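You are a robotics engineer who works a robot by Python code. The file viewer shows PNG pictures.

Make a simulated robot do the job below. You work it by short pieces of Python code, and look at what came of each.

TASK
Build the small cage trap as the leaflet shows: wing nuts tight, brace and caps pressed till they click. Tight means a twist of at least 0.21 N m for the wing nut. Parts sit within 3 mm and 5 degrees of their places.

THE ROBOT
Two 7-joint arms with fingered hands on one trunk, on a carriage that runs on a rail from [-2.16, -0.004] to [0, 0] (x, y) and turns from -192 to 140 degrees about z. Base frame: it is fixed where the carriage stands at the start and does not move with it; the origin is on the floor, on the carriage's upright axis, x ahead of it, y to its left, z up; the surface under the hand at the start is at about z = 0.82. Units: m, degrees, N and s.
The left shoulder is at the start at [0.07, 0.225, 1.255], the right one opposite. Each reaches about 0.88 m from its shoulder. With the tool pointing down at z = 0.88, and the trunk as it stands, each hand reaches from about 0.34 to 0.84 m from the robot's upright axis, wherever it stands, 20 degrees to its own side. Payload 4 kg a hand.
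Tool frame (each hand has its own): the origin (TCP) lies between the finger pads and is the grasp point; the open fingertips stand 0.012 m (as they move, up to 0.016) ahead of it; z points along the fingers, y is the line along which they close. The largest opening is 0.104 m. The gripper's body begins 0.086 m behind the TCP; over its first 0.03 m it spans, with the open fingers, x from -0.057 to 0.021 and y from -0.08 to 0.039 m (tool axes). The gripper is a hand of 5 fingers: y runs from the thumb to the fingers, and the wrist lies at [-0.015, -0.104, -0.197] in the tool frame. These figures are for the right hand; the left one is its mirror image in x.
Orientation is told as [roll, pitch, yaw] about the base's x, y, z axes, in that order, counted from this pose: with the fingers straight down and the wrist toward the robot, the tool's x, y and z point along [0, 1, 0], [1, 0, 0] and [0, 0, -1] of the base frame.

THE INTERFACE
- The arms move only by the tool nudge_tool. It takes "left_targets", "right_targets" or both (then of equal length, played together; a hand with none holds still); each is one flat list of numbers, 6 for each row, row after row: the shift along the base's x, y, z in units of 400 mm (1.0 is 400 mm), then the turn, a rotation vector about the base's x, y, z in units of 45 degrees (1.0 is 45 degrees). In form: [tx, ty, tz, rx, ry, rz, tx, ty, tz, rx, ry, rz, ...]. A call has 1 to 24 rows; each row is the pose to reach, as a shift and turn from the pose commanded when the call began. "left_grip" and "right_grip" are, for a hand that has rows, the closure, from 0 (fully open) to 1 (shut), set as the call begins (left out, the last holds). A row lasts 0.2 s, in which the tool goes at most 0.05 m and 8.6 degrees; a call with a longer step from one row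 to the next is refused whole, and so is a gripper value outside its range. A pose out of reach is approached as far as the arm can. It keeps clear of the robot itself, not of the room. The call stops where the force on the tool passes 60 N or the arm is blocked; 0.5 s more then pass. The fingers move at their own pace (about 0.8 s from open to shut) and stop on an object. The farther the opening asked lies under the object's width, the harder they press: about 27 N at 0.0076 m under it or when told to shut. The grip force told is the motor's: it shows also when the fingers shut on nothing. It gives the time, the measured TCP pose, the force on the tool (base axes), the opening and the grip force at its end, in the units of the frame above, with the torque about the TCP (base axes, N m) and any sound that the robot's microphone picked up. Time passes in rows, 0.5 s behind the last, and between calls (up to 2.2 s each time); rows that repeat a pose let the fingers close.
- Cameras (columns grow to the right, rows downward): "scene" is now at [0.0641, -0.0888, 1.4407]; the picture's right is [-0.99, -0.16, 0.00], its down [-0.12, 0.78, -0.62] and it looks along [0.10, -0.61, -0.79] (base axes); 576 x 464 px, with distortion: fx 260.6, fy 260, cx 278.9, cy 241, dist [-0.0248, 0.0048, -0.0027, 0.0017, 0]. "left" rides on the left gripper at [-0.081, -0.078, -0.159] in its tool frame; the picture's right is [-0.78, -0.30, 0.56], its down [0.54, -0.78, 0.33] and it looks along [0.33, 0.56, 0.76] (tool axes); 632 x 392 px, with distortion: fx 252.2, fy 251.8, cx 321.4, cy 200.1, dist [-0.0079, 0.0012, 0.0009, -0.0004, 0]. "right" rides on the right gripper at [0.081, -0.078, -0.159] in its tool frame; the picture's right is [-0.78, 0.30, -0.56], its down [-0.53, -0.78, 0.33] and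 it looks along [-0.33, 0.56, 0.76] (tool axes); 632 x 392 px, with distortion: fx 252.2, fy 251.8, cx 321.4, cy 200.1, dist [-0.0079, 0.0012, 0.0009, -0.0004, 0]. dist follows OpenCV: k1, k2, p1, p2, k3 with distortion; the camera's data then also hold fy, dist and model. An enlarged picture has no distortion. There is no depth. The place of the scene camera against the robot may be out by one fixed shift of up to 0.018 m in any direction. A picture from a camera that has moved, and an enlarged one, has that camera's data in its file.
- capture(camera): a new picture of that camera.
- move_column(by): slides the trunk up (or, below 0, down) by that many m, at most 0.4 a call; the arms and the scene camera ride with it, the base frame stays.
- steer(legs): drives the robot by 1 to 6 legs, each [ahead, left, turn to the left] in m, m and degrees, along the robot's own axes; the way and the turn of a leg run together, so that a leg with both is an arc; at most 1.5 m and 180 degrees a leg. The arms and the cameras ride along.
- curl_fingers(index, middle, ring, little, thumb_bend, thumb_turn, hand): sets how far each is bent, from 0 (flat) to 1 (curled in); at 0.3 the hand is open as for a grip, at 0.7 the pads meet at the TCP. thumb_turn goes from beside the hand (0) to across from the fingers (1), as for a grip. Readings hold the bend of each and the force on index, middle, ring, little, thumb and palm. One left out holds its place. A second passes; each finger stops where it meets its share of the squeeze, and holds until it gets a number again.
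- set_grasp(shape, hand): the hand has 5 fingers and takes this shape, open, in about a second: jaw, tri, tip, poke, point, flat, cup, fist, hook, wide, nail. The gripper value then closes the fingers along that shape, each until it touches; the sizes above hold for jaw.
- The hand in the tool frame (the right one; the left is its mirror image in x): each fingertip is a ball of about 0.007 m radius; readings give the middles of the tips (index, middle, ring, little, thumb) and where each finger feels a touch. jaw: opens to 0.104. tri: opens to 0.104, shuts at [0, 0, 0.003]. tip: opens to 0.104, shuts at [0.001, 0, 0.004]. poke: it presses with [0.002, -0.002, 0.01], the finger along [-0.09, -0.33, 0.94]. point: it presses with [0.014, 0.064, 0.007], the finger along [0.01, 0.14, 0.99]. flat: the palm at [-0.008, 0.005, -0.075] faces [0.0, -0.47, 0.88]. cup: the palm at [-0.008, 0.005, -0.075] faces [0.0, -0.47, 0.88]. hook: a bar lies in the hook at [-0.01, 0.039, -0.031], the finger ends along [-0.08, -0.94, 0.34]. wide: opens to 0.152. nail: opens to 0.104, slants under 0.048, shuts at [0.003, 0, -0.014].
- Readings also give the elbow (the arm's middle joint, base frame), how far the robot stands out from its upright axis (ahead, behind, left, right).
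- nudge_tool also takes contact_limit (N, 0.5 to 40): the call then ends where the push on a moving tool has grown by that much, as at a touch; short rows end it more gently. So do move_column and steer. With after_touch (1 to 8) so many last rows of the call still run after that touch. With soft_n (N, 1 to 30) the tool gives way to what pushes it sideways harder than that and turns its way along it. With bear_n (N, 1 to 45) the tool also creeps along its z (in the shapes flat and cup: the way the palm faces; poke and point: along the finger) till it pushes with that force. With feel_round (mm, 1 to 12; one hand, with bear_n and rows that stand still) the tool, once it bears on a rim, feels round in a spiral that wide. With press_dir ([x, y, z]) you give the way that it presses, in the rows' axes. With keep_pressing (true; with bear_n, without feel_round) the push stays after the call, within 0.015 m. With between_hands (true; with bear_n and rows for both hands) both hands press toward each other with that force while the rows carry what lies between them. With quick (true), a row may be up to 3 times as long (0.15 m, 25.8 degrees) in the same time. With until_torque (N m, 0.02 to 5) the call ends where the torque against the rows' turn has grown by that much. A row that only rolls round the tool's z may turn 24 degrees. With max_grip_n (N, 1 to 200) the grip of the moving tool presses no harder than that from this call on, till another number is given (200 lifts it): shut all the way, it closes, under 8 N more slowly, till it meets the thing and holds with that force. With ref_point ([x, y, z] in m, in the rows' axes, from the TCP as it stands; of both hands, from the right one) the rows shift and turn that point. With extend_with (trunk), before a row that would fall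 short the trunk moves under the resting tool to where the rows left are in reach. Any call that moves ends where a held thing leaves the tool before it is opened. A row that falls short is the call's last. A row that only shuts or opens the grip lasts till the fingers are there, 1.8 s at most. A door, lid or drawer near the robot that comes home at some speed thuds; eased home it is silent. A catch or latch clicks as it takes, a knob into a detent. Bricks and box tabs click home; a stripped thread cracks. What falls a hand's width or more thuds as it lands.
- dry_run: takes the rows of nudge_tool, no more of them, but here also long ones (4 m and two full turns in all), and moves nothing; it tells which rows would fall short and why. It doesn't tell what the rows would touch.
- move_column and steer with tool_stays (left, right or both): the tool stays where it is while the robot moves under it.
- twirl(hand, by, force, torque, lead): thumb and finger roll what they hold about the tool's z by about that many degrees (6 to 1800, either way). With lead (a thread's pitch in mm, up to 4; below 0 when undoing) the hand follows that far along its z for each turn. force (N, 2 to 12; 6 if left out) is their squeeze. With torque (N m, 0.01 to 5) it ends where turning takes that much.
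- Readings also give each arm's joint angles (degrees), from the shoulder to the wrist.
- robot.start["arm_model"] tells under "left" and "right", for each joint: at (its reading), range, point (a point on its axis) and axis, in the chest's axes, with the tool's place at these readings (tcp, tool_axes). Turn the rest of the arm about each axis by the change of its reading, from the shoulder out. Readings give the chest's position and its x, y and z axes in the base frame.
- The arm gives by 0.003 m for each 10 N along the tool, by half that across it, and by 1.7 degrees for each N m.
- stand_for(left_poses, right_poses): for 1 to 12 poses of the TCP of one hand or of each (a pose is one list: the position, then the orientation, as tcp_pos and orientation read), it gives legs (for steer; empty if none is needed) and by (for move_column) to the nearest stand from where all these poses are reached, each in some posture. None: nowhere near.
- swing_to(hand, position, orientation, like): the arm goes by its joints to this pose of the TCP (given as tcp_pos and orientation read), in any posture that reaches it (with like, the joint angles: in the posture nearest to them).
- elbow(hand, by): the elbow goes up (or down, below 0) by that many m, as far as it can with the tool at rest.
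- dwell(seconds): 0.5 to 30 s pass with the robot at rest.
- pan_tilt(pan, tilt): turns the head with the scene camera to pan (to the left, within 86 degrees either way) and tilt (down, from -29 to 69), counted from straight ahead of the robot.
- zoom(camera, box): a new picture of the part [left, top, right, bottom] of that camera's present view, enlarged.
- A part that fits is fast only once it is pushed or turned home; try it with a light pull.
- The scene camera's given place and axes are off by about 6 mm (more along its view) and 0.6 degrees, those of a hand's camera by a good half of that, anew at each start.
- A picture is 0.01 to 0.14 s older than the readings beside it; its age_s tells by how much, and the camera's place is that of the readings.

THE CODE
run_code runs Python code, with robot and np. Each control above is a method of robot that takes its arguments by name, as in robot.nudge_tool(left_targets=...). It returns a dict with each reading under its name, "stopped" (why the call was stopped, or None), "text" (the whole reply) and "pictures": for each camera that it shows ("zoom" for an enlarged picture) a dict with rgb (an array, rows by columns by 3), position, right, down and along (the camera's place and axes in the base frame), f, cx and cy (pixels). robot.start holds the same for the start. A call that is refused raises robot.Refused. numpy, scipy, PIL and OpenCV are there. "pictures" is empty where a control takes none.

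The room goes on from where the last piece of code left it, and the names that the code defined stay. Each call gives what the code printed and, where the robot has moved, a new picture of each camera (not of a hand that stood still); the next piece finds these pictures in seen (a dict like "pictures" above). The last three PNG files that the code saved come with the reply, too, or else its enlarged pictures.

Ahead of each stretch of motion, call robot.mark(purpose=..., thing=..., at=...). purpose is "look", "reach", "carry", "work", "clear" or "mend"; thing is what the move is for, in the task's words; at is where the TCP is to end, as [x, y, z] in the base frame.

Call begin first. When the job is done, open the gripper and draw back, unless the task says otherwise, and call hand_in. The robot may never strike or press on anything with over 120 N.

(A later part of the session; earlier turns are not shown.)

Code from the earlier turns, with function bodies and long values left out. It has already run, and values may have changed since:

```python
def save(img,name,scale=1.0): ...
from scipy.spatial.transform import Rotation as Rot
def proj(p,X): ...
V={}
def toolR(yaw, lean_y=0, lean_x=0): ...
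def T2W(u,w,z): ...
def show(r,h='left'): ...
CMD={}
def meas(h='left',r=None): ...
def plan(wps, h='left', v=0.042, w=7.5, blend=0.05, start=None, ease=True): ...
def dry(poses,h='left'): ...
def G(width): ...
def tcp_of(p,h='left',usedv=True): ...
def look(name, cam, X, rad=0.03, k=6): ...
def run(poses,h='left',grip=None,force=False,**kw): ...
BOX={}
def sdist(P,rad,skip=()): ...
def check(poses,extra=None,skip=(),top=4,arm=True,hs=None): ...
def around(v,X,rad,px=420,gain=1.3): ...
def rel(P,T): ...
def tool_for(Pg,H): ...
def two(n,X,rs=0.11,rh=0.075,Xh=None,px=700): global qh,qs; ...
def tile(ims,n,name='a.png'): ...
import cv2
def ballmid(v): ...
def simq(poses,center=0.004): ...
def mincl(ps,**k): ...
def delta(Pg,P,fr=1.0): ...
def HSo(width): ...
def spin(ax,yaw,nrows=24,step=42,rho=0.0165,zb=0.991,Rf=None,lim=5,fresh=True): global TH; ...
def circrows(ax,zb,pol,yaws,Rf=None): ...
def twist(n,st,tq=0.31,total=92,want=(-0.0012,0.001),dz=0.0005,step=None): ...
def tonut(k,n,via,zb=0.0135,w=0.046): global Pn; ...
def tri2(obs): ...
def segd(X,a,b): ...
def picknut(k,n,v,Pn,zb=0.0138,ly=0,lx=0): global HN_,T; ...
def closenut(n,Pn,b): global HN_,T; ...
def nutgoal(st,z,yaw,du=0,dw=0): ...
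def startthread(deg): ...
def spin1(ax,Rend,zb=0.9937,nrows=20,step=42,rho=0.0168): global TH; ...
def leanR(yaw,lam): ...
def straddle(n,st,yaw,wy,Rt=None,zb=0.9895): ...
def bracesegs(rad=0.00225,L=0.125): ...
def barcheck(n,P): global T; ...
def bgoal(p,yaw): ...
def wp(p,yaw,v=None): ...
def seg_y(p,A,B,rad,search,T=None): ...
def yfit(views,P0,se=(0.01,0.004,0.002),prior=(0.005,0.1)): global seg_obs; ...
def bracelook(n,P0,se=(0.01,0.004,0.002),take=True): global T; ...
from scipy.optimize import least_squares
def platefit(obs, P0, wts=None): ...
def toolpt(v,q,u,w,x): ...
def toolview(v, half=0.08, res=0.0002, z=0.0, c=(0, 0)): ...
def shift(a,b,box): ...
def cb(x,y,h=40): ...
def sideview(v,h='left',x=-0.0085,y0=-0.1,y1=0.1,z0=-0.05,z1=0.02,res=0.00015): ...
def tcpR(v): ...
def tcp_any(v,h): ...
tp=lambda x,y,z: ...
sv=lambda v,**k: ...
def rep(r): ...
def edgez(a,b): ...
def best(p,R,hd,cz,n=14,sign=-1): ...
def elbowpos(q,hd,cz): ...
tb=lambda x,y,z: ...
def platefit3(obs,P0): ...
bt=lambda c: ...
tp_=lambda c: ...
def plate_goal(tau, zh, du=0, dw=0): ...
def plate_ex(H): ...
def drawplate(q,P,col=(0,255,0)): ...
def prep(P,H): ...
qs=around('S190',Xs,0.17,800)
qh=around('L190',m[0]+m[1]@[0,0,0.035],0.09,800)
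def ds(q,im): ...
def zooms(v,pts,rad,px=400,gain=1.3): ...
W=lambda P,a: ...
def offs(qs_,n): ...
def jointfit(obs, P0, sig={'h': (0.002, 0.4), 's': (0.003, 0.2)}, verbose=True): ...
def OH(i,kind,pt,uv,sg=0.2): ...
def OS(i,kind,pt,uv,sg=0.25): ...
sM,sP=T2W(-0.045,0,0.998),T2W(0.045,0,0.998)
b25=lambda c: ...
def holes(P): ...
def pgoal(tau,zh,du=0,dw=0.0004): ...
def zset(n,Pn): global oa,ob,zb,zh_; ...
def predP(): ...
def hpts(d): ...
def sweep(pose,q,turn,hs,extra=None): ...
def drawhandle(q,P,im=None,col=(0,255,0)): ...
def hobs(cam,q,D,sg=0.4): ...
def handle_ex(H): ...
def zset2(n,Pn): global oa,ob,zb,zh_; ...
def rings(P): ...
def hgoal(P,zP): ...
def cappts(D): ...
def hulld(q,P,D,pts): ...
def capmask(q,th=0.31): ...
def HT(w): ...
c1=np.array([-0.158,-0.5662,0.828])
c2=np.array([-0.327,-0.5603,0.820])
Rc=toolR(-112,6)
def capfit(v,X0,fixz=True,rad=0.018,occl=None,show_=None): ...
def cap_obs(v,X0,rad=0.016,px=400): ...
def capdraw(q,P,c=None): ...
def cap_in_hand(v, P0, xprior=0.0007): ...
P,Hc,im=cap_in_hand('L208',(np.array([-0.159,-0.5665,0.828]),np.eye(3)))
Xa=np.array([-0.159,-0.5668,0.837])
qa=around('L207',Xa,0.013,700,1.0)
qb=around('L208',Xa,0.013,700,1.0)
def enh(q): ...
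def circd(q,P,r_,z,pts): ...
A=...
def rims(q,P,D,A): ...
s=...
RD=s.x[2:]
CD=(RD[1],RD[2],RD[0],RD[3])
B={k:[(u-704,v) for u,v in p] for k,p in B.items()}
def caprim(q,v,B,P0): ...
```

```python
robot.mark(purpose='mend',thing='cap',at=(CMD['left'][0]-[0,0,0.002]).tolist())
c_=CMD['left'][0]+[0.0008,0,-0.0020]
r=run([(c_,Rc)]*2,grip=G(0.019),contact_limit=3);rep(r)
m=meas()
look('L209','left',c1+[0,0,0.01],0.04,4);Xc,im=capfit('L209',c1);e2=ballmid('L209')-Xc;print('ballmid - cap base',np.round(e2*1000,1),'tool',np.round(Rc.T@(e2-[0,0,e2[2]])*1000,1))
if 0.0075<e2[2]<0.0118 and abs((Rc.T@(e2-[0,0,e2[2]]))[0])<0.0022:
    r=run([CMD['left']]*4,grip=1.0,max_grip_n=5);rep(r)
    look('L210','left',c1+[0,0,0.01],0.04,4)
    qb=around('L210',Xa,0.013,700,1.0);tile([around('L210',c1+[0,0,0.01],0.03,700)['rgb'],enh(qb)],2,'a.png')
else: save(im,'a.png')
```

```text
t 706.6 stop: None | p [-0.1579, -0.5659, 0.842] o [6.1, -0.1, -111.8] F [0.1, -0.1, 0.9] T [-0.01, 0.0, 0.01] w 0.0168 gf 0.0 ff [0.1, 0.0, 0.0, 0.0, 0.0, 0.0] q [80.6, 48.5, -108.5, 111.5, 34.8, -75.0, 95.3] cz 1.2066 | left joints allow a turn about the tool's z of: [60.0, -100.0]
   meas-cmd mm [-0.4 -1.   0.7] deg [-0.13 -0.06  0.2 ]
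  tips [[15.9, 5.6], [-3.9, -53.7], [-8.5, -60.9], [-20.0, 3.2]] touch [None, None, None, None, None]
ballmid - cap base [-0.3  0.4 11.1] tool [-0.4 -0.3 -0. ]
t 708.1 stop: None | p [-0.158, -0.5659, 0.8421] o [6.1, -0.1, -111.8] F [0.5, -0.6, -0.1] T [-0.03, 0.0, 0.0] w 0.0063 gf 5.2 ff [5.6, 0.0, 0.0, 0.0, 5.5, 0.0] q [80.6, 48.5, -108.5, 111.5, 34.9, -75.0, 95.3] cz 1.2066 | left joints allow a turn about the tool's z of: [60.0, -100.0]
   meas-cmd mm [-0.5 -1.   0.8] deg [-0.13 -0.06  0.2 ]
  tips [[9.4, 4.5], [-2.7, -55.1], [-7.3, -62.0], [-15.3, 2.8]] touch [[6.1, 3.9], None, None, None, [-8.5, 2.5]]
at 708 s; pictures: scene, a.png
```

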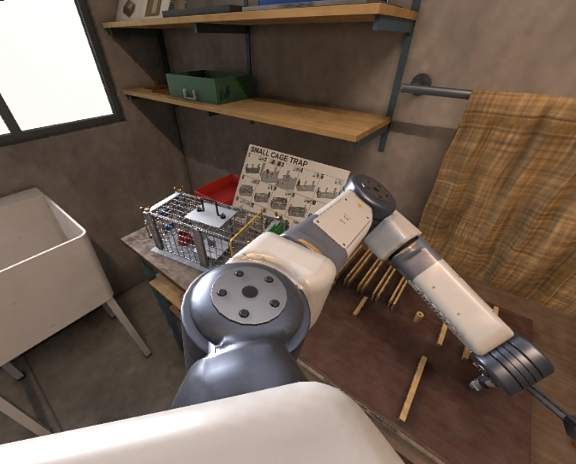

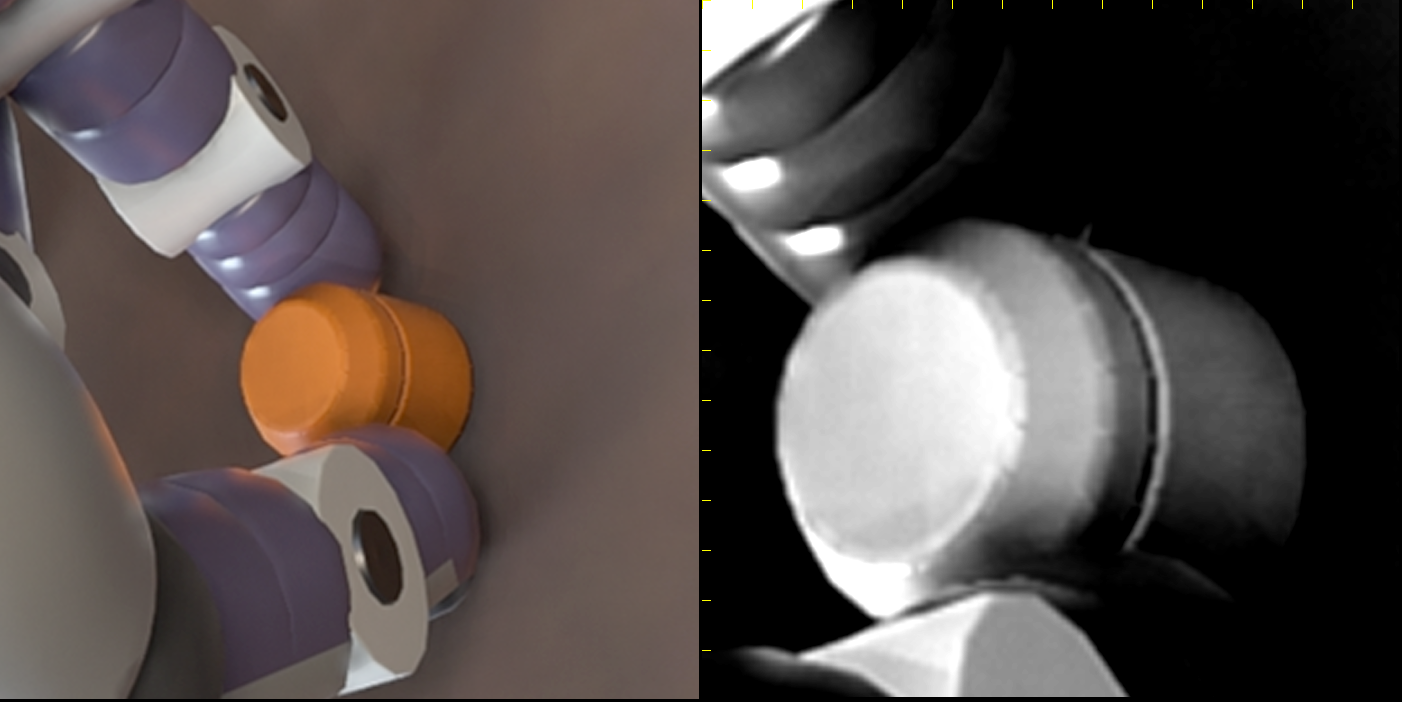

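```python
import inspect
print(list(BOX.keys()))
print(meas())
print(CMD['left'])
```

```text
['table', 'tray', 'shelf', 'wall', 'postMN', 'postRN', 'postFN', 'studRN', 'studFN', 'postMF', 'postRF', 'postFF', 'studRF', 'studFF', 'leaflet', 'rearpanel', 'pin', 'side0', 'side1', 'side2', 'side3', 'doorp', 'tabp', 'roofp', 'hs0', 'hs1', 'nutFN', 'nutFF', 'nutRN', 'nutRF', 'bracep', 'batM', 'batP', 'batN1', 'batN2', 'peg1', 'peg2', 'cap1', 'cap2', 'bs1', 'bs2', 'gplate', 'hlegM', 'hlegP', 'hbar']
(array([-0.158 , -0.5659,  0.8421]), array([[ 0.9233, -0.3714,  0.098 ],
       [-0.3691, -0.9285, -0.0411],
       [ 0.1063,  0.0017, -0.9943]]))
(array([-0.1575, -0.5649,  0.8413]), array([[ 0.9221, -0.3746,  0.0969],
       [-0.3726, -0.9272, -0.0392],
       [ 0.1045,  0.    , -0.9945]]))
at 708 s; pictures: none, as the robot has not moved
```

```python
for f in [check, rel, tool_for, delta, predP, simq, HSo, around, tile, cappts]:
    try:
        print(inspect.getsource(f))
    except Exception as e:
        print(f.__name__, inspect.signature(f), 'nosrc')
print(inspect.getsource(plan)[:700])
print(c1,c2,CD,RD)
for k in ['cap1','cap2','gplate','hlegM','hlegP','hbar','bracep','bs1','bs2','peg1','peg2','batM','batP','tray','shelf','wall']:
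    print(k,np.round(BOX[k][0],4),np.round(BOX[k][1],4))
look('S211','scene',np.array([T2W(0,0,0.99)]),0.16,6)
q=around('S211',T2W(0,0,0.98),0.2,900)
tile([q['rgb'],qb['rgb']],2,'a.png')
```

```text
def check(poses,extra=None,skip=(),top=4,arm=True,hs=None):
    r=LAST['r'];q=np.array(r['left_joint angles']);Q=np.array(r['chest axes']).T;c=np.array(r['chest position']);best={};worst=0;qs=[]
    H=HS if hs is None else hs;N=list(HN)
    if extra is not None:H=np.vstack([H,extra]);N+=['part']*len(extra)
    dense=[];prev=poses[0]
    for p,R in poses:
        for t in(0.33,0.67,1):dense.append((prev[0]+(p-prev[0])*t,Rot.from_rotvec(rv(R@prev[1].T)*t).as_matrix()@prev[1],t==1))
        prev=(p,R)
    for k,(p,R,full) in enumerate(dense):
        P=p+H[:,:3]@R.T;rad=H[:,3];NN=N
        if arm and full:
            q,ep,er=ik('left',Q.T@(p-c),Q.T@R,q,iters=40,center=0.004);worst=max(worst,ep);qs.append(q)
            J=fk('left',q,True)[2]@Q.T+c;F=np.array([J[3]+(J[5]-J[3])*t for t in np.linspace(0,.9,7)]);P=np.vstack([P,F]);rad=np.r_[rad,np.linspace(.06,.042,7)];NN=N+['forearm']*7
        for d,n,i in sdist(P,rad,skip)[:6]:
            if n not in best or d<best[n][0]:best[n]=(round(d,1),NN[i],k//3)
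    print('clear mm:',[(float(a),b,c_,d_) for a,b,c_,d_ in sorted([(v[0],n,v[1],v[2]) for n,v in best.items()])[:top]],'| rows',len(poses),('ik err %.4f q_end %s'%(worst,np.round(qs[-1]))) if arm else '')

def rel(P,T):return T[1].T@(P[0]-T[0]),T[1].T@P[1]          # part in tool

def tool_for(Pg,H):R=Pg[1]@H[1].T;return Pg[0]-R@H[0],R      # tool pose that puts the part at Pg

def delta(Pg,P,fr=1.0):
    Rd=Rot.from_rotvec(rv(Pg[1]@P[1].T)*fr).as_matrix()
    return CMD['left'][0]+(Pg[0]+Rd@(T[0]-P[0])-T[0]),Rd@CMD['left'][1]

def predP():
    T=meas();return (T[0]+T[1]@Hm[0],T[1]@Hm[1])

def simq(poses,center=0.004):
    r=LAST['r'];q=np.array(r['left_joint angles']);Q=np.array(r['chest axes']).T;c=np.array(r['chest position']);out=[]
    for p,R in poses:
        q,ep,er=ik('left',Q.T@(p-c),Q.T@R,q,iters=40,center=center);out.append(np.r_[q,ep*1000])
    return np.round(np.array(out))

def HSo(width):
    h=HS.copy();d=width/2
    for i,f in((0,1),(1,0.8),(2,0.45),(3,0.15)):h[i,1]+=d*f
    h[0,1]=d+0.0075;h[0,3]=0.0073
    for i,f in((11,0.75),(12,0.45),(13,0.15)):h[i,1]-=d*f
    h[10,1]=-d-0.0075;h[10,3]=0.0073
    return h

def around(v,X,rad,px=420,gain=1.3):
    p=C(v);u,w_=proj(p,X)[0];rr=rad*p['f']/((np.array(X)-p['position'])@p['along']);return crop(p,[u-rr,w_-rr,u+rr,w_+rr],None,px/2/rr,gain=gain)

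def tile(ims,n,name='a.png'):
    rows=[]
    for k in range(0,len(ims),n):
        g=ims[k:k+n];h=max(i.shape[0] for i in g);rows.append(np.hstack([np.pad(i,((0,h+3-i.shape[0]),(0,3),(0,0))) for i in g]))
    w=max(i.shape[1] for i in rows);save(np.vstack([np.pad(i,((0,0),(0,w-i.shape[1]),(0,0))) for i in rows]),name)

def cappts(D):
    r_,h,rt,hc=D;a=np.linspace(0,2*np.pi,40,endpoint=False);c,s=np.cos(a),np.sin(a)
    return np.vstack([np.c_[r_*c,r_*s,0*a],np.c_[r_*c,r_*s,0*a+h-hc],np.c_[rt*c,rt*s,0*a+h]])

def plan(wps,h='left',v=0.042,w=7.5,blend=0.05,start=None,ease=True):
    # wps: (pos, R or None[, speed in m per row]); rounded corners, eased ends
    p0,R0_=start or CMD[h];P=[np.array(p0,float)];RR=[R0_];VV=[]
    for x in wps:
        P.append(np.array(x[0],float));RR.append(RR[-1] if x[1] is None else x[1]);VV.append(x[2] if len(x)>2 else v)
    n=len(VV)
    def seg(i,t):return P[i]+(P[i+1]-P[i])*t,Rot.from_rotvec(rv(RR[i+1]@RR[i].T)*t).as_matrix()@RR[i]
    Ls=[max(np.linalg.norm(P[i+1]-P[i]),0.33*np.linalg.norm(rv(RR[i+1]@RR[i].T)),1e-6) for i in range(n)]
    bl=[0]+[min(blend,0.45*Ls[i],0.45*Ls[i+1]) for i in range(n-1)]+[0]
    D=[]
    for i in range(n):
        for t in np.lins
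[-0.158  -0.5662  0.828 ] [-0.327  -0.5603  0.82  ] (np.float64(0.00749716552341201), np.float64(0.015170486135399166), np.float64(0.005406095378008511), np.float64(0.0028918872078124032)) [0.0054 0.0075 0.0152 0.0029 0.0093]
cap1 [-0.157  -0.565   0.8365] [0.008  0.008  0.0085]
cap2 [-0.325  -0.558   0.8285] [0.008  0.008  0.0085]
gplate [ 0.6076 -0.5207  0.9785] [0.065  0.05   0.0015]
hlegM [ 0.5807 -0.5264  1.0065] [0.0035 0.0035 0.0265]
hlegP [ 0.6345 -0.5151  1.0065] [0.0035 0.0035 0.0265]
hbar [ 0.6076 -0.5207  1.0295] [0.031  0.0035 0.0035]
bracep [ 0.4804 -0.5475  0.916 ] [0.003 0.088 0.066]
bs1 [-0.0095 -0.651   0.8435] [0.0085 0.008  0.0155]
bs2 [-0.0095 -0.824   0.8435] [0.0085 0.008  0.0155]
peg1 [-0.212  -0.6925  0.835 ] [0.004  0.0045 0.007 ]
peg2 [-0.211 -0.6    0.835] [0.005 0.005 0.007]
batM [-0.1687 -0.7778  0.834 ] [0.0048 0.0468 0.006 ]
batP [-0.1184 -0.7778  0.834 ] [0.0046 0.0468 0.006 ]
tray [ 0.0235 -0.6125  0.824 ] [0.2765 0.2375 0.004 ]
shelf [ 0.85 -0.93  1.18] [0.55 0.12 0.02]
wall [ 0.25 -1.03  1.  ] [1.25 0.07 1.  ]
at 708 s; pictures: a.png
```

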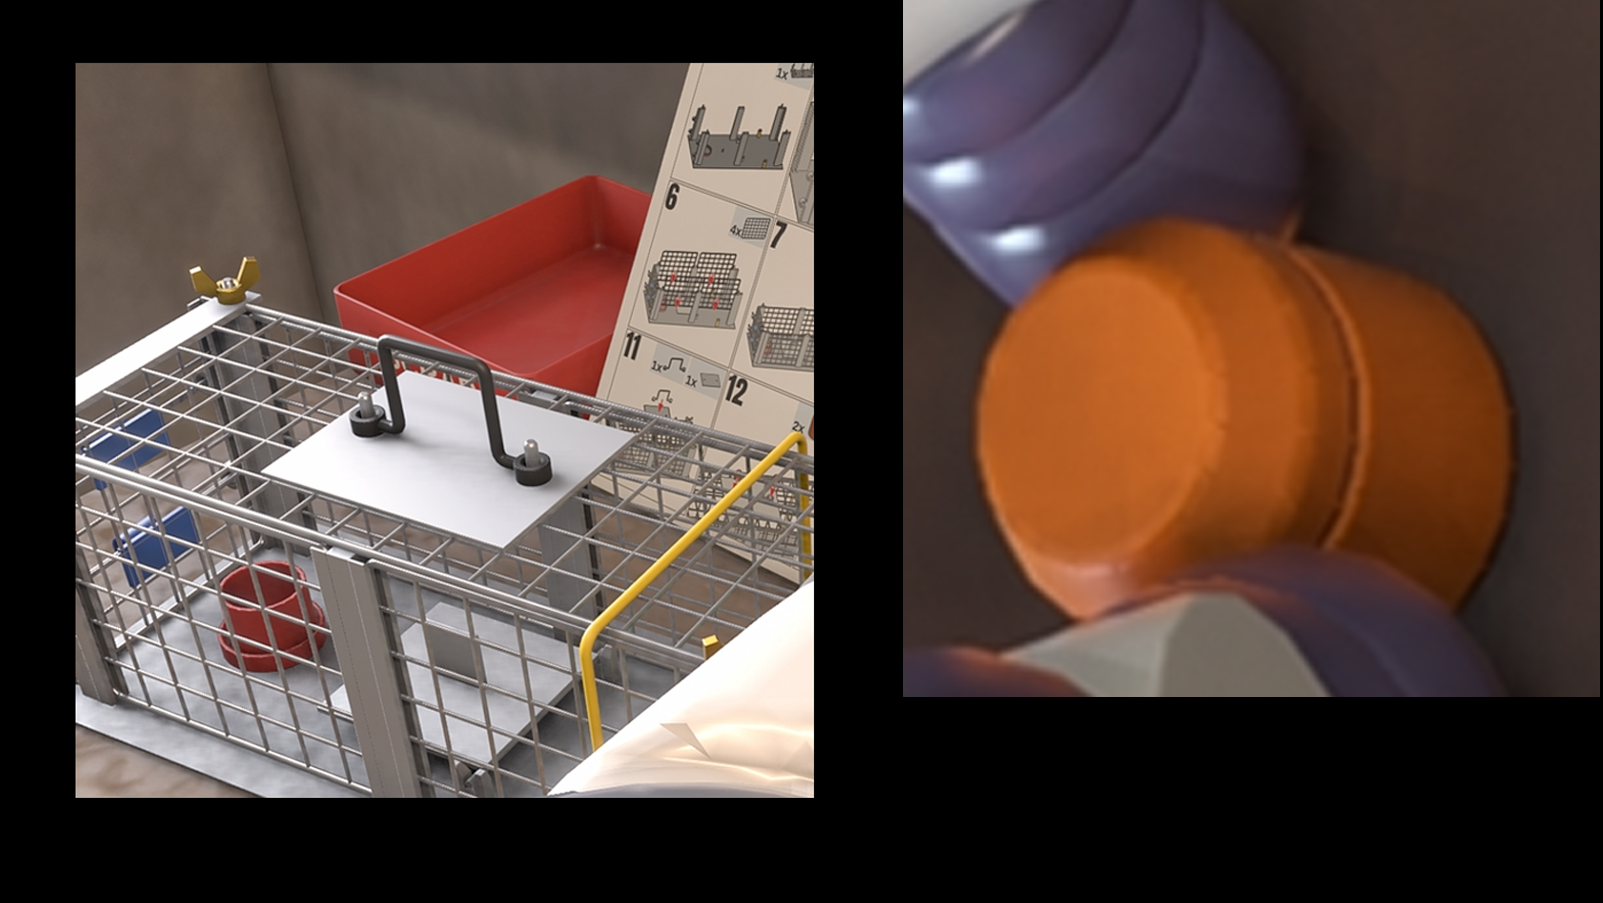

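```python
T=meas();Pc=(np.array([-0.158,-0.5662,0.8275]),np.eye(3))
Xc,im=capfit('L210',c1.copy(),fixz=False) if False else (None,None)
Hm=rel(Pc,T);print('cap base in tool',np.round(Hm[0]*1000,1))
def clr(p,R,w=0.015,skip=('cap1','cap2')):
    h=HT(w);return [(round(float(a),1),b,int(c)) for a,b,c in sdist(p+h[:,:3]@R.T,h[:,3],skip)[:3]]
for yaw in(-70,-78,-85,-92,-100):
    R=toolR(yaw,6)
    for zb_ in (1.005,0.988):
        p=T2W(0.045,0,zb_)-R@Hm[0]
        print(yaw,zb_,np.round(p,4),clr(p,R),clr(p,R,0.024))
```

```text
cap base in tool [-1.4  0.3 14.5]
-70 1.005 [ 0.6515 -0.5113  1.0196] [(8.5, 'hlegP', 3), (11.0, 'hbar', 3), (13.3, 'hs1', 0)] [(11.4, 'hlegP', 3), (13.5, 'hbar', 3), (16.0, 'hs1', 0)]
-70 0.988 [ 0.6515 -0.5113  1.0026] [(3.6, 'hs1', 0), (8.5, 'hlegP', 3), (11.1, 'gplate', 0)] [(8.0, 'hs1', 0), (11.1, 'gplate', 0), (11.4, 'hlegP', 3)]
-78 1.005 [ 0.6515 -0.5112  1.0196] [(10.1, 'hlegP', 3), (12.4, 'hbar', 3), (13.4, 'hs1', 0)] [(13.2, 'hlegP', 3), (15.2, 'hbar', 3), (16.1, 'hs1', 0)]
-78 0.988 [ 0.6515 -0.5112  1.0026] [(3.8, 'hs1', 0), (10.1, 'hlegP', 3), (11.1, 'gplate', 0)] [(8.3, 'hs1', 0), (11.1, 'gplate', 0), (12.3, 'hlegP', 7)]
-85 1.005 [ 0.6516 -0.5112  1.0196] [(9.0, 'hlegP', 0), (12.0, 'hbar', 0), (13.4, 'hs1', 0)] [(11.9, 'hlegP', 0), (14.5, 'hbar', 0), (16.1, 'hs1', 0)]
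-85 0.988 [ 0.6516 -0.5112  1.0026] [(3.7, 'hs1', 0), (9.0, 'hlegP', 0), (11.1, 'gplate', 0)] [(8.2, 'hs1', 0), (11.1, 'gplate', 0), (11.9, 'hlegP', 7)]
-92 1.005 [ 0.6516 -0.5112  1.0196] [(7.6, 'hlegP', 0), (10.8, 'hbar', 0), (13.2, 'hs1', 0)] [(10.2, 'hlegP', 0), (13.1, 'hbar', 0), (15.9, 'hs1', 0)]
-92 0.988 [ 0.6516 -0.5112  1.0026] [(3.4, 'hs1', 3), (7.6, 'hlegP', 0), (11.1, 'gplate', 0)] [(7.8, 'hs1', 3), (10.2, 'hlegP', 0), (11.1, 'gplate', 0)]
-100 1.005 [ 0.6516 -0.5112  1.0196] [(5.8, 'hlegP', 0), (9.4, 'hbar', 0), (13.0, 'hs1', 0)] [(8.3, 'hlegP', 0), (11.4, 'hbar', 0), (15.6, 'hs1', 0)]
-100 0.988 [ 0.6516 -0.5112  1.0026] [(3.1, 'hs1', 0), (5.8, 'hlegP', 0), (10.6, 'hbar', 7)] [(7.5, 'hs1', 0), (8.3, 'hlegP', 0), (10.6, 'hbar', 7)]
at 708 s; pictures: none, as the robot has not moved
```

```python
RP=toolR(-85,6)
pP=T2W(0.045,0,1.012)-RP@Hm[0]
p0=CMD['left'][0]
wps=[(p0+[0,0,0.035],None,0.02),([-0.08,-0.565,0.975],toolR(-108,6)),([0.33,-0.55,1.078],toolR(-95,6)),(pP+[0.0,0,0.055],RP),(pP,RP,0.02)]
ps=plan(wps,v=0.046,blend=0.04)
print(len(ps))
ex=np.array([[*(Hm[0]+Hm[1]@[0,0,0.0075]),0.010]])
mincl(ps[2:],extra=ex,hs=HSo(0.015),skip=('cap1',),top=6)
print(dry(ps));print(simq(ps)[::3])
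for p,R in ps: print(np.round(p,3),clr(p,R,skip=('cap1',))[:1])
```

```text
25
clear mm: [(4.0, 'hbar', 'part', 21), (4.0, 'hlegP', 'part', 21), (11.5, 'hs1', 'part', 22), (29.5, 'gplate', 'part', 22), (30.9, 'hlegM', 'part', 17), (32.5, 'roofp', 'part', 22)] | rows 23 ik err 0.0000 q_end [108. 141. -78.  74.  82. -72. -29.]
every row is in reach
left fingertips at the last pose, as now bent (base frame): [[0.651, -0.522, 1.021], [0.653, -0.508, 1.082], [0.668, -0.503, 1.091], [0.679, -0.502, 1.098], [0.65, -0.497, 1.024]]
[[  80.   49. -107.  112.   36.  -76.   94.    0.]
 [  87.   60. -101.  124.   44.  -83.   88.    0.]
 [  93.   83.  -96.  136.   51.  -86.   78.    0.]
 [  95.  110.  -89.  141.   59.  -80.   59.    0.]
 [  95.  132.  -81.  134.   71.  -75.   35.    0.]
 [  97.  143.  -77.  120.   80.  -73.   12.    0.]
 [ 101.  145.  -75.  100.   83.  -75.   -9.    0.]
 [ 102.  140.  -73.   74.   84.  -75.  -27.    0.]
 [ 108.  141.  -78.   74.   82.  -72.  -29.    0.]]
[-0.158 -0.565  0.851] [(11.5, 'tray', 0)]
[-0.157 -0.565  0.869] [(29.3, 'tray', 0)]
[-0.138 -0.565  0.902] [(55.0, 'batN1', 0)]
[-0.11  -0.565  0.937] [(87.9, 'batN1', 0)]
[-0.079 -0.565  0.968] [(118.6, 'batN2', 0)]
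[-0.038 -0.563  0.986] [(133.5, 'bs1', 0)]
[ 0.005 -0.562  0.996] [(141.8, 'bs1', 0)]
[ 0.048 -0.56   1.007] [(158.8, 'bs1', 0)]
[ 0.092 -0.559  1.018] [(178.6, 'tray', 0)]
[ 0.135 -0.557  1.029] [(189.5, 'tray', 0)]
[ 0.178 -0.556  1.04 ] [(194.8, 'tabp', 15)]
[ 0.221 -0.554  1.051] [(163.3, 'tabp', 15)]
[ 0.264 -0.552  1.061] [(134.0, 'tabp', 3)]
[ 0.308 -0.551  1.072] [(103.3, 'tabp', 3)]
[ 0.352 -0.547  1.078] [(80.2, 'tabp', 3)]
[ 0.396 -0.542  1.079] [(69.3, 'tabp', 0)]
[ 0.44  -0.537  1.079] [(77.9, 'nutFN', 3)]
[ 0.484 -0.531  1.08 ] [(86.3, 'bracep', 0)]
[ 0.528 -0.526  1.08 ] [(58.5, 'hbar', 3)]
[ 0.573 -0.521  1.081] [(36.7, 'hbar', 0)]
[ 0.617 -0.515  1.081] [(37.4, 'hbar', 0)]
[ 0.649 -0.512  1.07 ] [(28.3, 'hbar', 0)]
[ 0.652 -0.511  1.049] [(12.9, 'hbar', 0)]
[ 0.652 -0.511  1.034] [(9.0, 'hlegP', 0)]
[ 0.652 -0.511  1.027] [(9.0, 'hlegP', 0)]
at 708 s; pictures: scene
```

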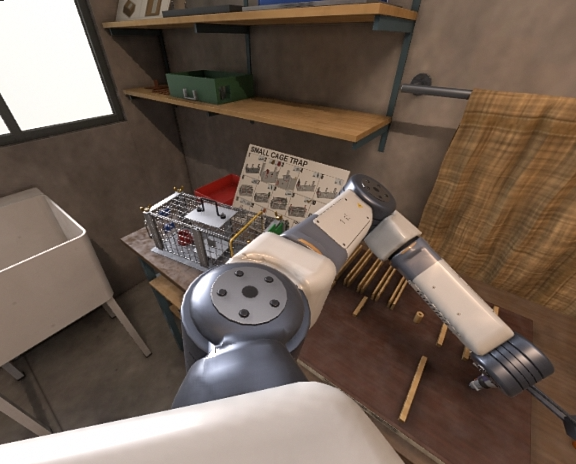

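```python
pP=T2W(0.046,0,1.010)-RP@Hm[0]
wps=[(p0+[0,0,0.035],None,0.024),([-0.08,-0.565,0.970],toolR(-108,6)),([0.33,-0.55,1.074],toolR(-95,6)),(pP+[0.004,0,0.052],RP),(pP,RP,0.025)]
ps=plan(wps,v=0.047,blend=0.035)
print(len(ps),max(np.linalg.norm(b[0]-a[0]) for a,b in zip(ps,ps[1:])))
c=mincl(ps[2:],extra=ex,hs=HSo(0.015),skip=('cap1',),top=4)
if len(ps)<=24 and c>3:
    robot.mark(purpose='carry',thing='cap',at=[float(x) for x in pP])
    r=run(ps);show(r,'left');rep(r)
    two('212',T2W(0.045,0,1.005),0.05,0.035)
    tile([qs['rgb'],qh['rgb']],2,'a.png')
```

```text
24 0.045136403369181496
clear mm: [(5.0, 'hlegP', 'part', 21), (5.6, 'hbar', 'part', 21), (9.5, 'hs1', 'part', 21), (26.0, 'hlegM', 'part', 17)] | rows 22 ik err 0.0000 q_end [108. 141. -78.  74.  81. -72. -29.]
t 713.4 stop: None | p [0.6508, -0.5094, 1.0234] o [6.1, -0.1, -85.1] F [0.0, -0.3, -0.2] T [0.02, 0.02, -0.03] w 0.0056 gf 5.4 ff [5.6, 0.0, 0.0, 0.0, 5.4, 0.0] q [108.4, 141.7, -78.6, 74.8, 81.2, -71.9, -29.2] cz 1.2086 | left joints allow a turn about the tool's z of: [60.0, -180.0]
   meas-cmd mm [-1.7  1.6 -1.2] deg [-0.09 -0.11 -0.1 ]
t 713.4 stop: None | p [0.6508, -0.5094, 1.0234] o [6.1, -0.1, -85.1] F [0.0, -0.3, -0.2] T [0.02, 0.02, -0.03] w 0.0056 gf 5.4 ff [5.6, 0.0, 0.0, 0.0, 5.4, 0.0] q [108.4, 141.7, -78.6, 74.8, 81.2, -71.9, -29.2] cz 1.2086 | left joints allow a turn about the tool's z of: [60.0, -180.0]
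  tips [[9.4, 4.5], [-2.4, -56.8], [-5.4, -63.5], [-13.9, 3.0]] touch [[6.4, 4.2], None, None, None, [-8.3, 3.5]]
at 713 s; pictures: scene, left, a.png
```

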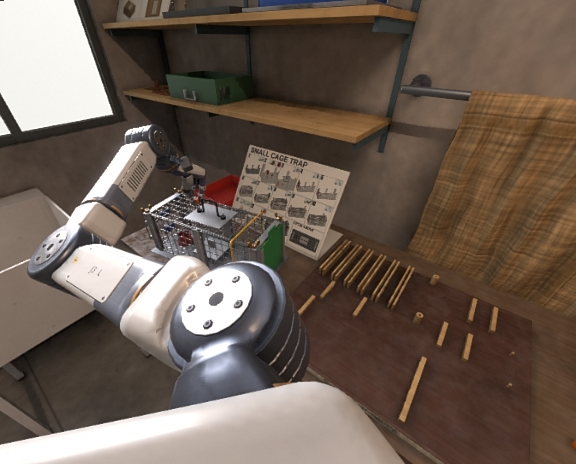

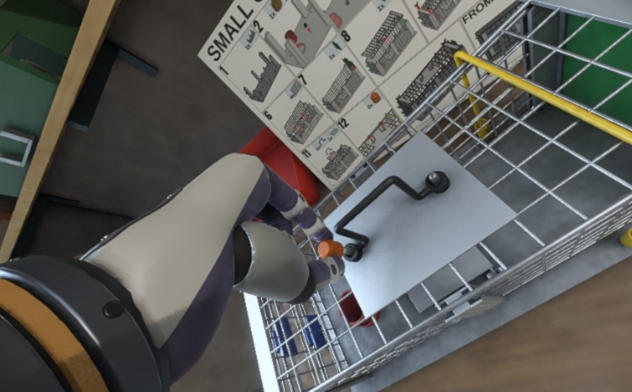

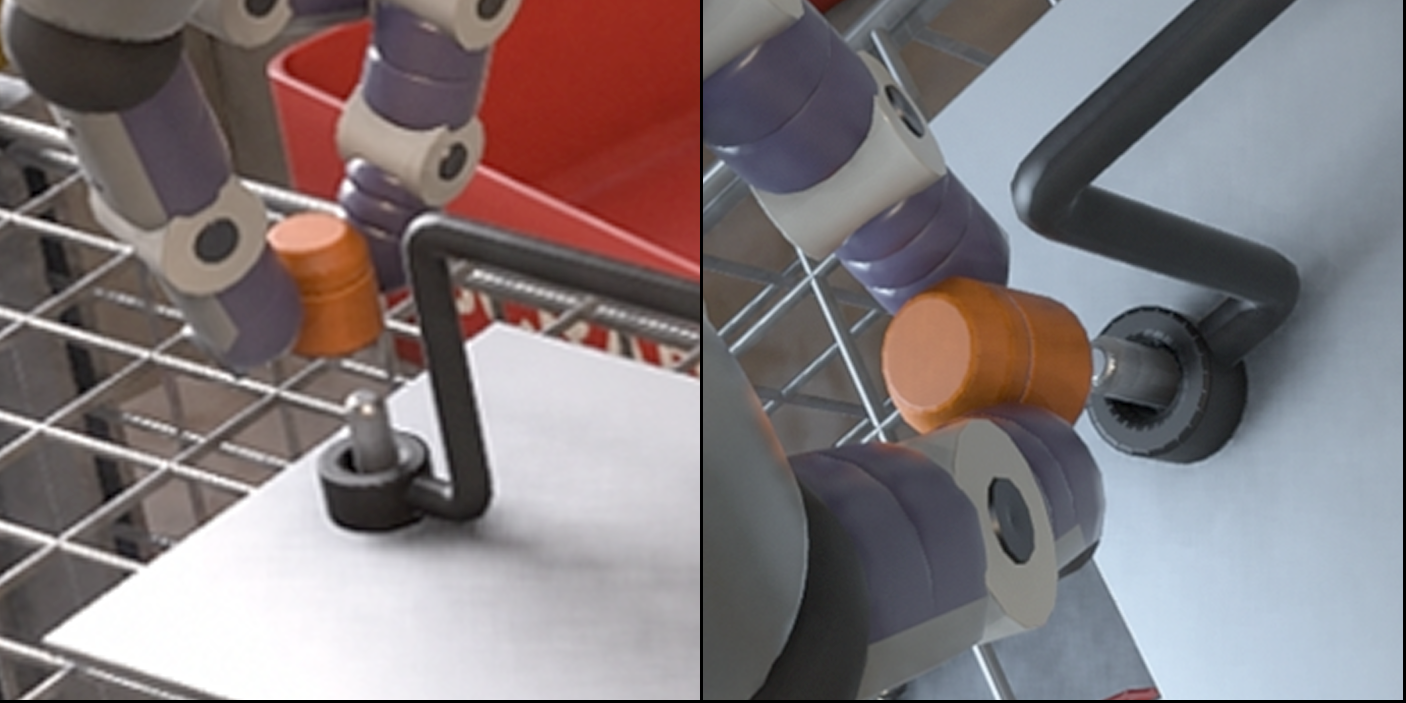

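```python
Xm=T2W(0.045,0,1.003)
qa=around('S212',Xm,0.026,750,1.2);qb=around('L212',Xm,0.024,750,1.4)
tile([qa['rgb'],qb['rgb']],2,'a.png')
print(qa['position'],qb['position'])
for q in(qa,qb):
    d=Xm-q['position'];print(np.round(d/np.linalg.norm(d),3),np.linalg.norm(d))
```

```text
[ 0.0256 -0.1157  1.4098] [ 0.5481 -0.4395  1.1723]
[ 0.741 -0.468 -0.481] 0.8450203232301736
[ 0.49  -0.341 -0.802] 0.21111659485811116
at 713 s; pictures: a.png
```

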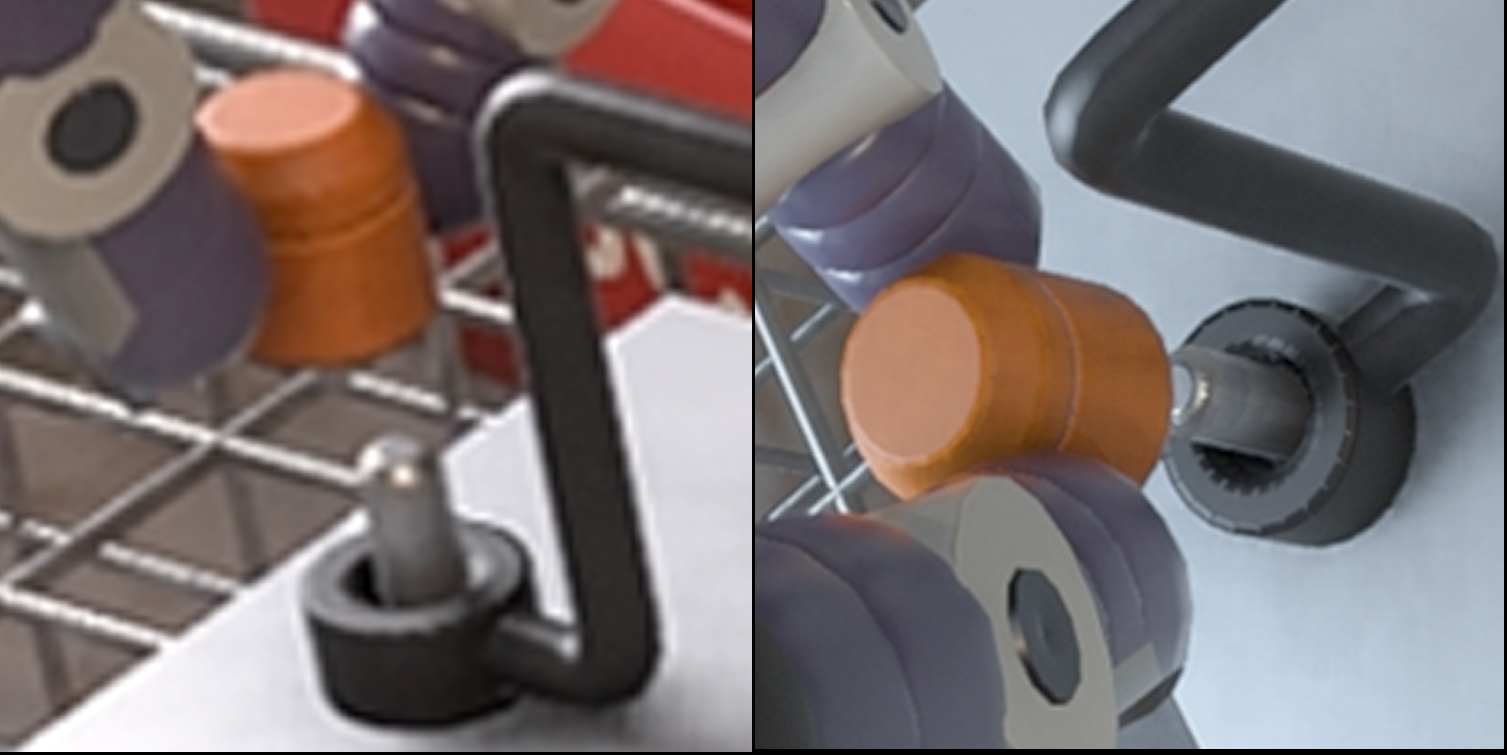

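```python
def lined(q,A,Bp,pts,rad):
    # signed distance of image points from the silhouette of a cylinder A-B, in m
    a,b=proj(q,np.array([A,Bp]));d=(b-a)/np.linalg.norm(b-a);n=np.array([-d[1],d[0]]);dep=((A+Bp)/2-q['position'])@q['along']
    return np.abs((np.array(pts,float)-a)@n)*dep/q['f']-rad
def capstud(views,P0,S,verbose=True):
    # views: list of (q, caprims dict, stud side pts, stud tip uv or None, ring top pts, sigma)
    def un(x):return (P0[0]+x[:3],Rot.from_rotvec([x[3],x[4],0]).as_matrix()@P0[1])
    def f(x,det=False):
        P=un(x);out=[]
        for k,(q,B,sides,tip,ring,sg) in enumerate(views):
            o=x[8+3*k:11+3*k];Pk=(P[0]+o,P[1]);Sk=S+o
            e=[rims(q,Pk,RD,B)/sg]
            if sides: e.append(lined(q,Sk,Sk-[0,0,0.01],sides,0.003)/sg)
            if tip is not None: e.append((proj(q,Sk)[0]-tip)*((Sk-q['position'])@q['along'])/q['f']/(sg*1.5))
            if ring: e.append(circd(q,(Sk+[x[5],x[6],x[7]-0.010],np.eye(3)),0.008,0,ring)/sg)
            if det: print([np.round(a,1).tolist() for a in e])
            out+=e+[o/0.003]
        return np.concatenate(out+[x[5:7]/0.0015,[x[7]/0.0007]])
    n=8+3*len(views);s=least_squares(f,np.zeros(n),x_scale=[.001]*3+[.02]*2+[.001]*(n-5));P=un(s.x)
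    sd=np.sqrt(np.diag(np.linalg.inv(s.jac.T@s.jac)))
    if verbose:
        f(s.x,True)
        print('cap base - stud tip mm',np.round((P[0]-S)*1000,2),'sd',np.round(sd[:3]*1000,2),'axis',np.round(P[1][:,2],3),'sd',np.round(sd[3:5],3))
        print('ring off',np.round(s.x[5:8]*1000,2),'cam offs',np.round(s.x[8:]*1000,1))
    return P,s.x
sh=lambda L:[(x-753,y) for x,y in L]
Bs=dict(top=[(200,122),(362,100),(290,69),(275,152),(230,88),(335,137),(225,147),(340,76)],gr=[(275,245),(320,241),(370,224),(408,195)],base=[(255,360),(300,368),(350,365),(400,349),(430,325)])
Bh=dict(top=sh([(845,375),(980,350),(925,279),(900,458),(868,308),(962,420),(966,303),(860,432)]),gr=sh([(1035,275),(1068,330),(1077,385),(1060,450)]),base=sh([(1135,305),(1165,355),(1172,405),(1160,455),(1142,485)]))
vs=(qa,Bs,[(362,490),(378,595),(442,470),(466,580)],np.array([395,452]),[(303,595),(528,560),(410,637),(345,628),(490,613),(335,547),(490,525)],0.00025)
vh=(qb,Bh,sh([(1200,348),(1290,368),(1190,440),(1275,460)]),None,sh([(1255,298),(1357,410),(1260,535),(1166,455),(1325,325),(1325,505),(1200,515),(1190,335)]),0.00015)
Pm,xx=capstud([vs,vh],predP(),sP)
def drw(q,P,o,S,ro):
    im=capdraw(q,(P[0]+o,P[1]));a=np.linspace(0,2*np.pi,40)
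    for c_,r_ in((S+o,0.002),(S+o-[0,0,0.001],0.003),(S+o+ro-[0,0,0.010],0.008)):
        for p in proj(q,c_+np.c_[r_*np.cos(a),r_*np.sin(a),0*a]):cv2.circle(im,(int(round(p[0])),int(round(p[1]))),1,(255,0,0),-1)
    return im
tile([drw(qa,Pm,xx[8:11],sP,xx[5:8]),drw(qb,Pm,xx[11:14],sP,xx[5:8])],2,'a.png')
print('pred',np.round((predP()[0]-sP)*1000,1))
```

```text
[[0.5, -0.8, 2.6, 0.5, 1.5, 0.3, 0.3, 1.5, 0.4, 0.6, 0.2, -0.1, -0.3, 0.6, 1.3, 1.4, 0.6], [-0.8, 1.0, -0.2, -0.1], [-0.0, -0.0], [-1.4, -1.3, 0.2, -1.2, -0.2, -0.6, -0.2]]
[[0.2, -1.2, -0.7, -1.6, 0.3, -1.7, -0.6, -0.8, -0.1, -0.7, 1.0, 1.7, -0.3, -0.1, 0.7, 0.5, 0.0], [0.2, 0.9, 0.5, 0.3], [-0.3, -0.9, -0.5, -1.0, -1.0, 0.9, -0.5, 0.2]]
cap base - stud tip mm [-0.03  2.91 12.27] sd [0.8  0.56 0.55] axis [ 0.031 -0.02   0.999] sd [0.012 0.01 ]
ring off [ 0.29  0.31 -0.07] cam offs [-2.1  1.   0.3  0.5 -0.1 -0.9]
pred [-0.7  1.8 10.8]
at 713 s; pictures: a.png
```

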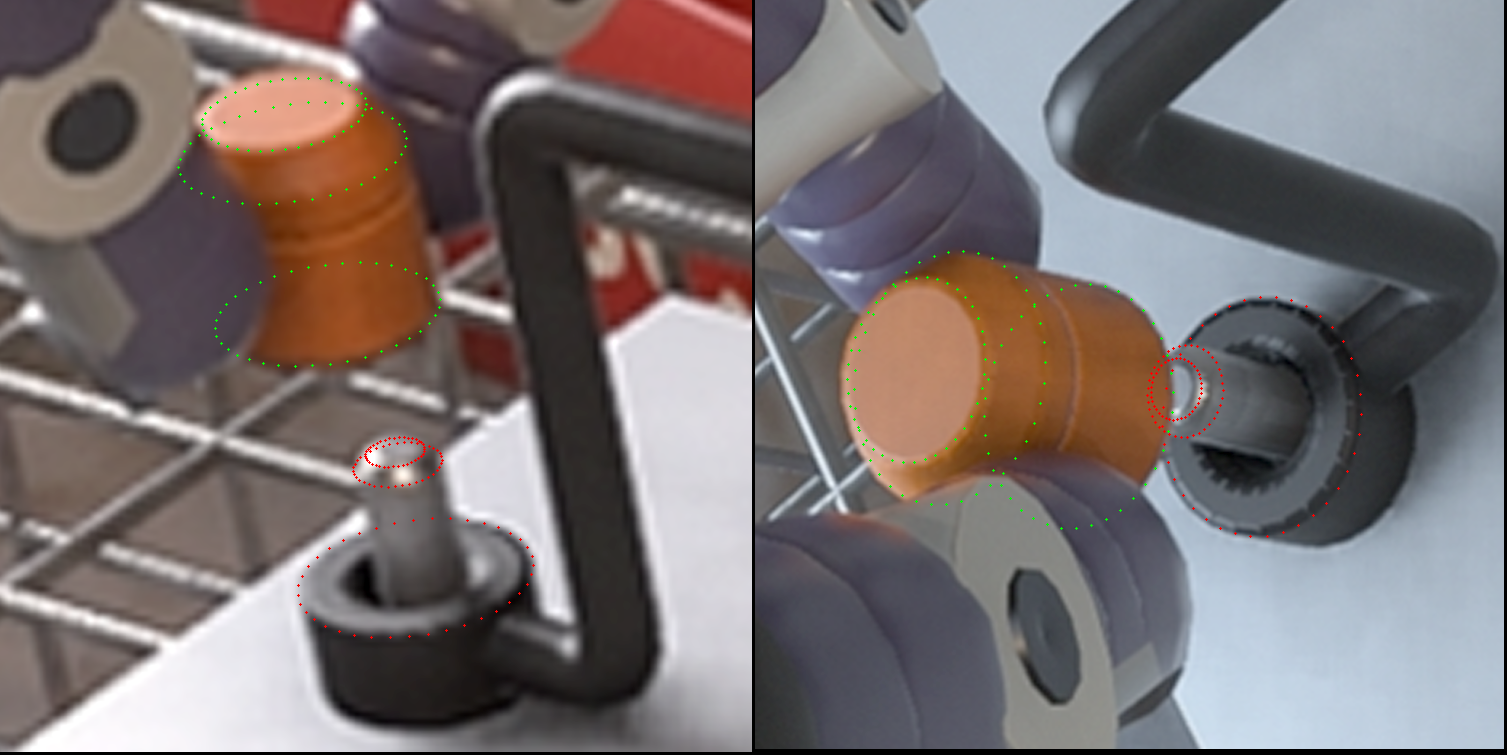

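```python
T=meas();Hm=rel((Pm[0],np.eye(3)),T)
p1=CMD['left'][0]+np.array([0.0,-0.0026,-0.0100])
ps=plan([(p1,None)],v=0.005)
r=run(ps,contact_limit=2.0);show(r,'left');rep(r)
two('213',T2W(0.045,0,1.003),0.05,0.035)
qa=around('S213',Xm,0.026,750,1.2);qb=around('L213',Xm,0.024,750,1.4)
P=predP();print(np.round((P[0]-sP)*1000,1))
tile([qa['rgb'],qb['rgb'],drw(qa,P,xx[8:11],sP,xx[5:8]),drw(qb,P,xx[11:14],sP,xx[5:8])],2,'a.png')
```

```text
t 714.6 stop: None | p [0.6499, -0.5124, 1.0159] o [6.1, -0.1, -85.1] F [0.0, 0.5, 0.2] T [-0.05, -0.03, 0.01] w 0.0056 gf 5.1 ff [5.6, 0.1, 0.1, 0.1, 5.5, 0.0] q [109.3, 141.5, -79.8, 74.6, 80.8, -71.0, -29.2] cz 1.2085 | left joints allow a turn about the tool's z of: [60.0, -180.0]
   meas-cmd mm [-2.6  1.2  1.3] deg [-0.09 -0.11 -0.1 ]
t 714.6 stop: None | p [0.6499, -0.5124, 1.0159] o [6.1, -0.1, -85.1] F [0.0, 0.5, 0.2] T [-0.05, -0.03, 0.01] w 0.0056 gf 5.1 ff [5.6, 0.1, 0.1, 0.1, 5.5, 0.0] q [109.3, 141.5, -79.8, 74.6, 80.8, -71.0, -29.2] cz 1.2085 | left joints allow a turn about the tool's z of: [60.0, -180.0]
  tips [[9.4, 4.5], [-2.4, -56.8], [-5.4, -63.5], [-13.9, 3.0]] touch [[5.6, 3.9], None, None, None, [-7.3, 2.6]]
[-0.9 -0.1  4.8]
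at 715 s; pictures: scene, left, a.png
```

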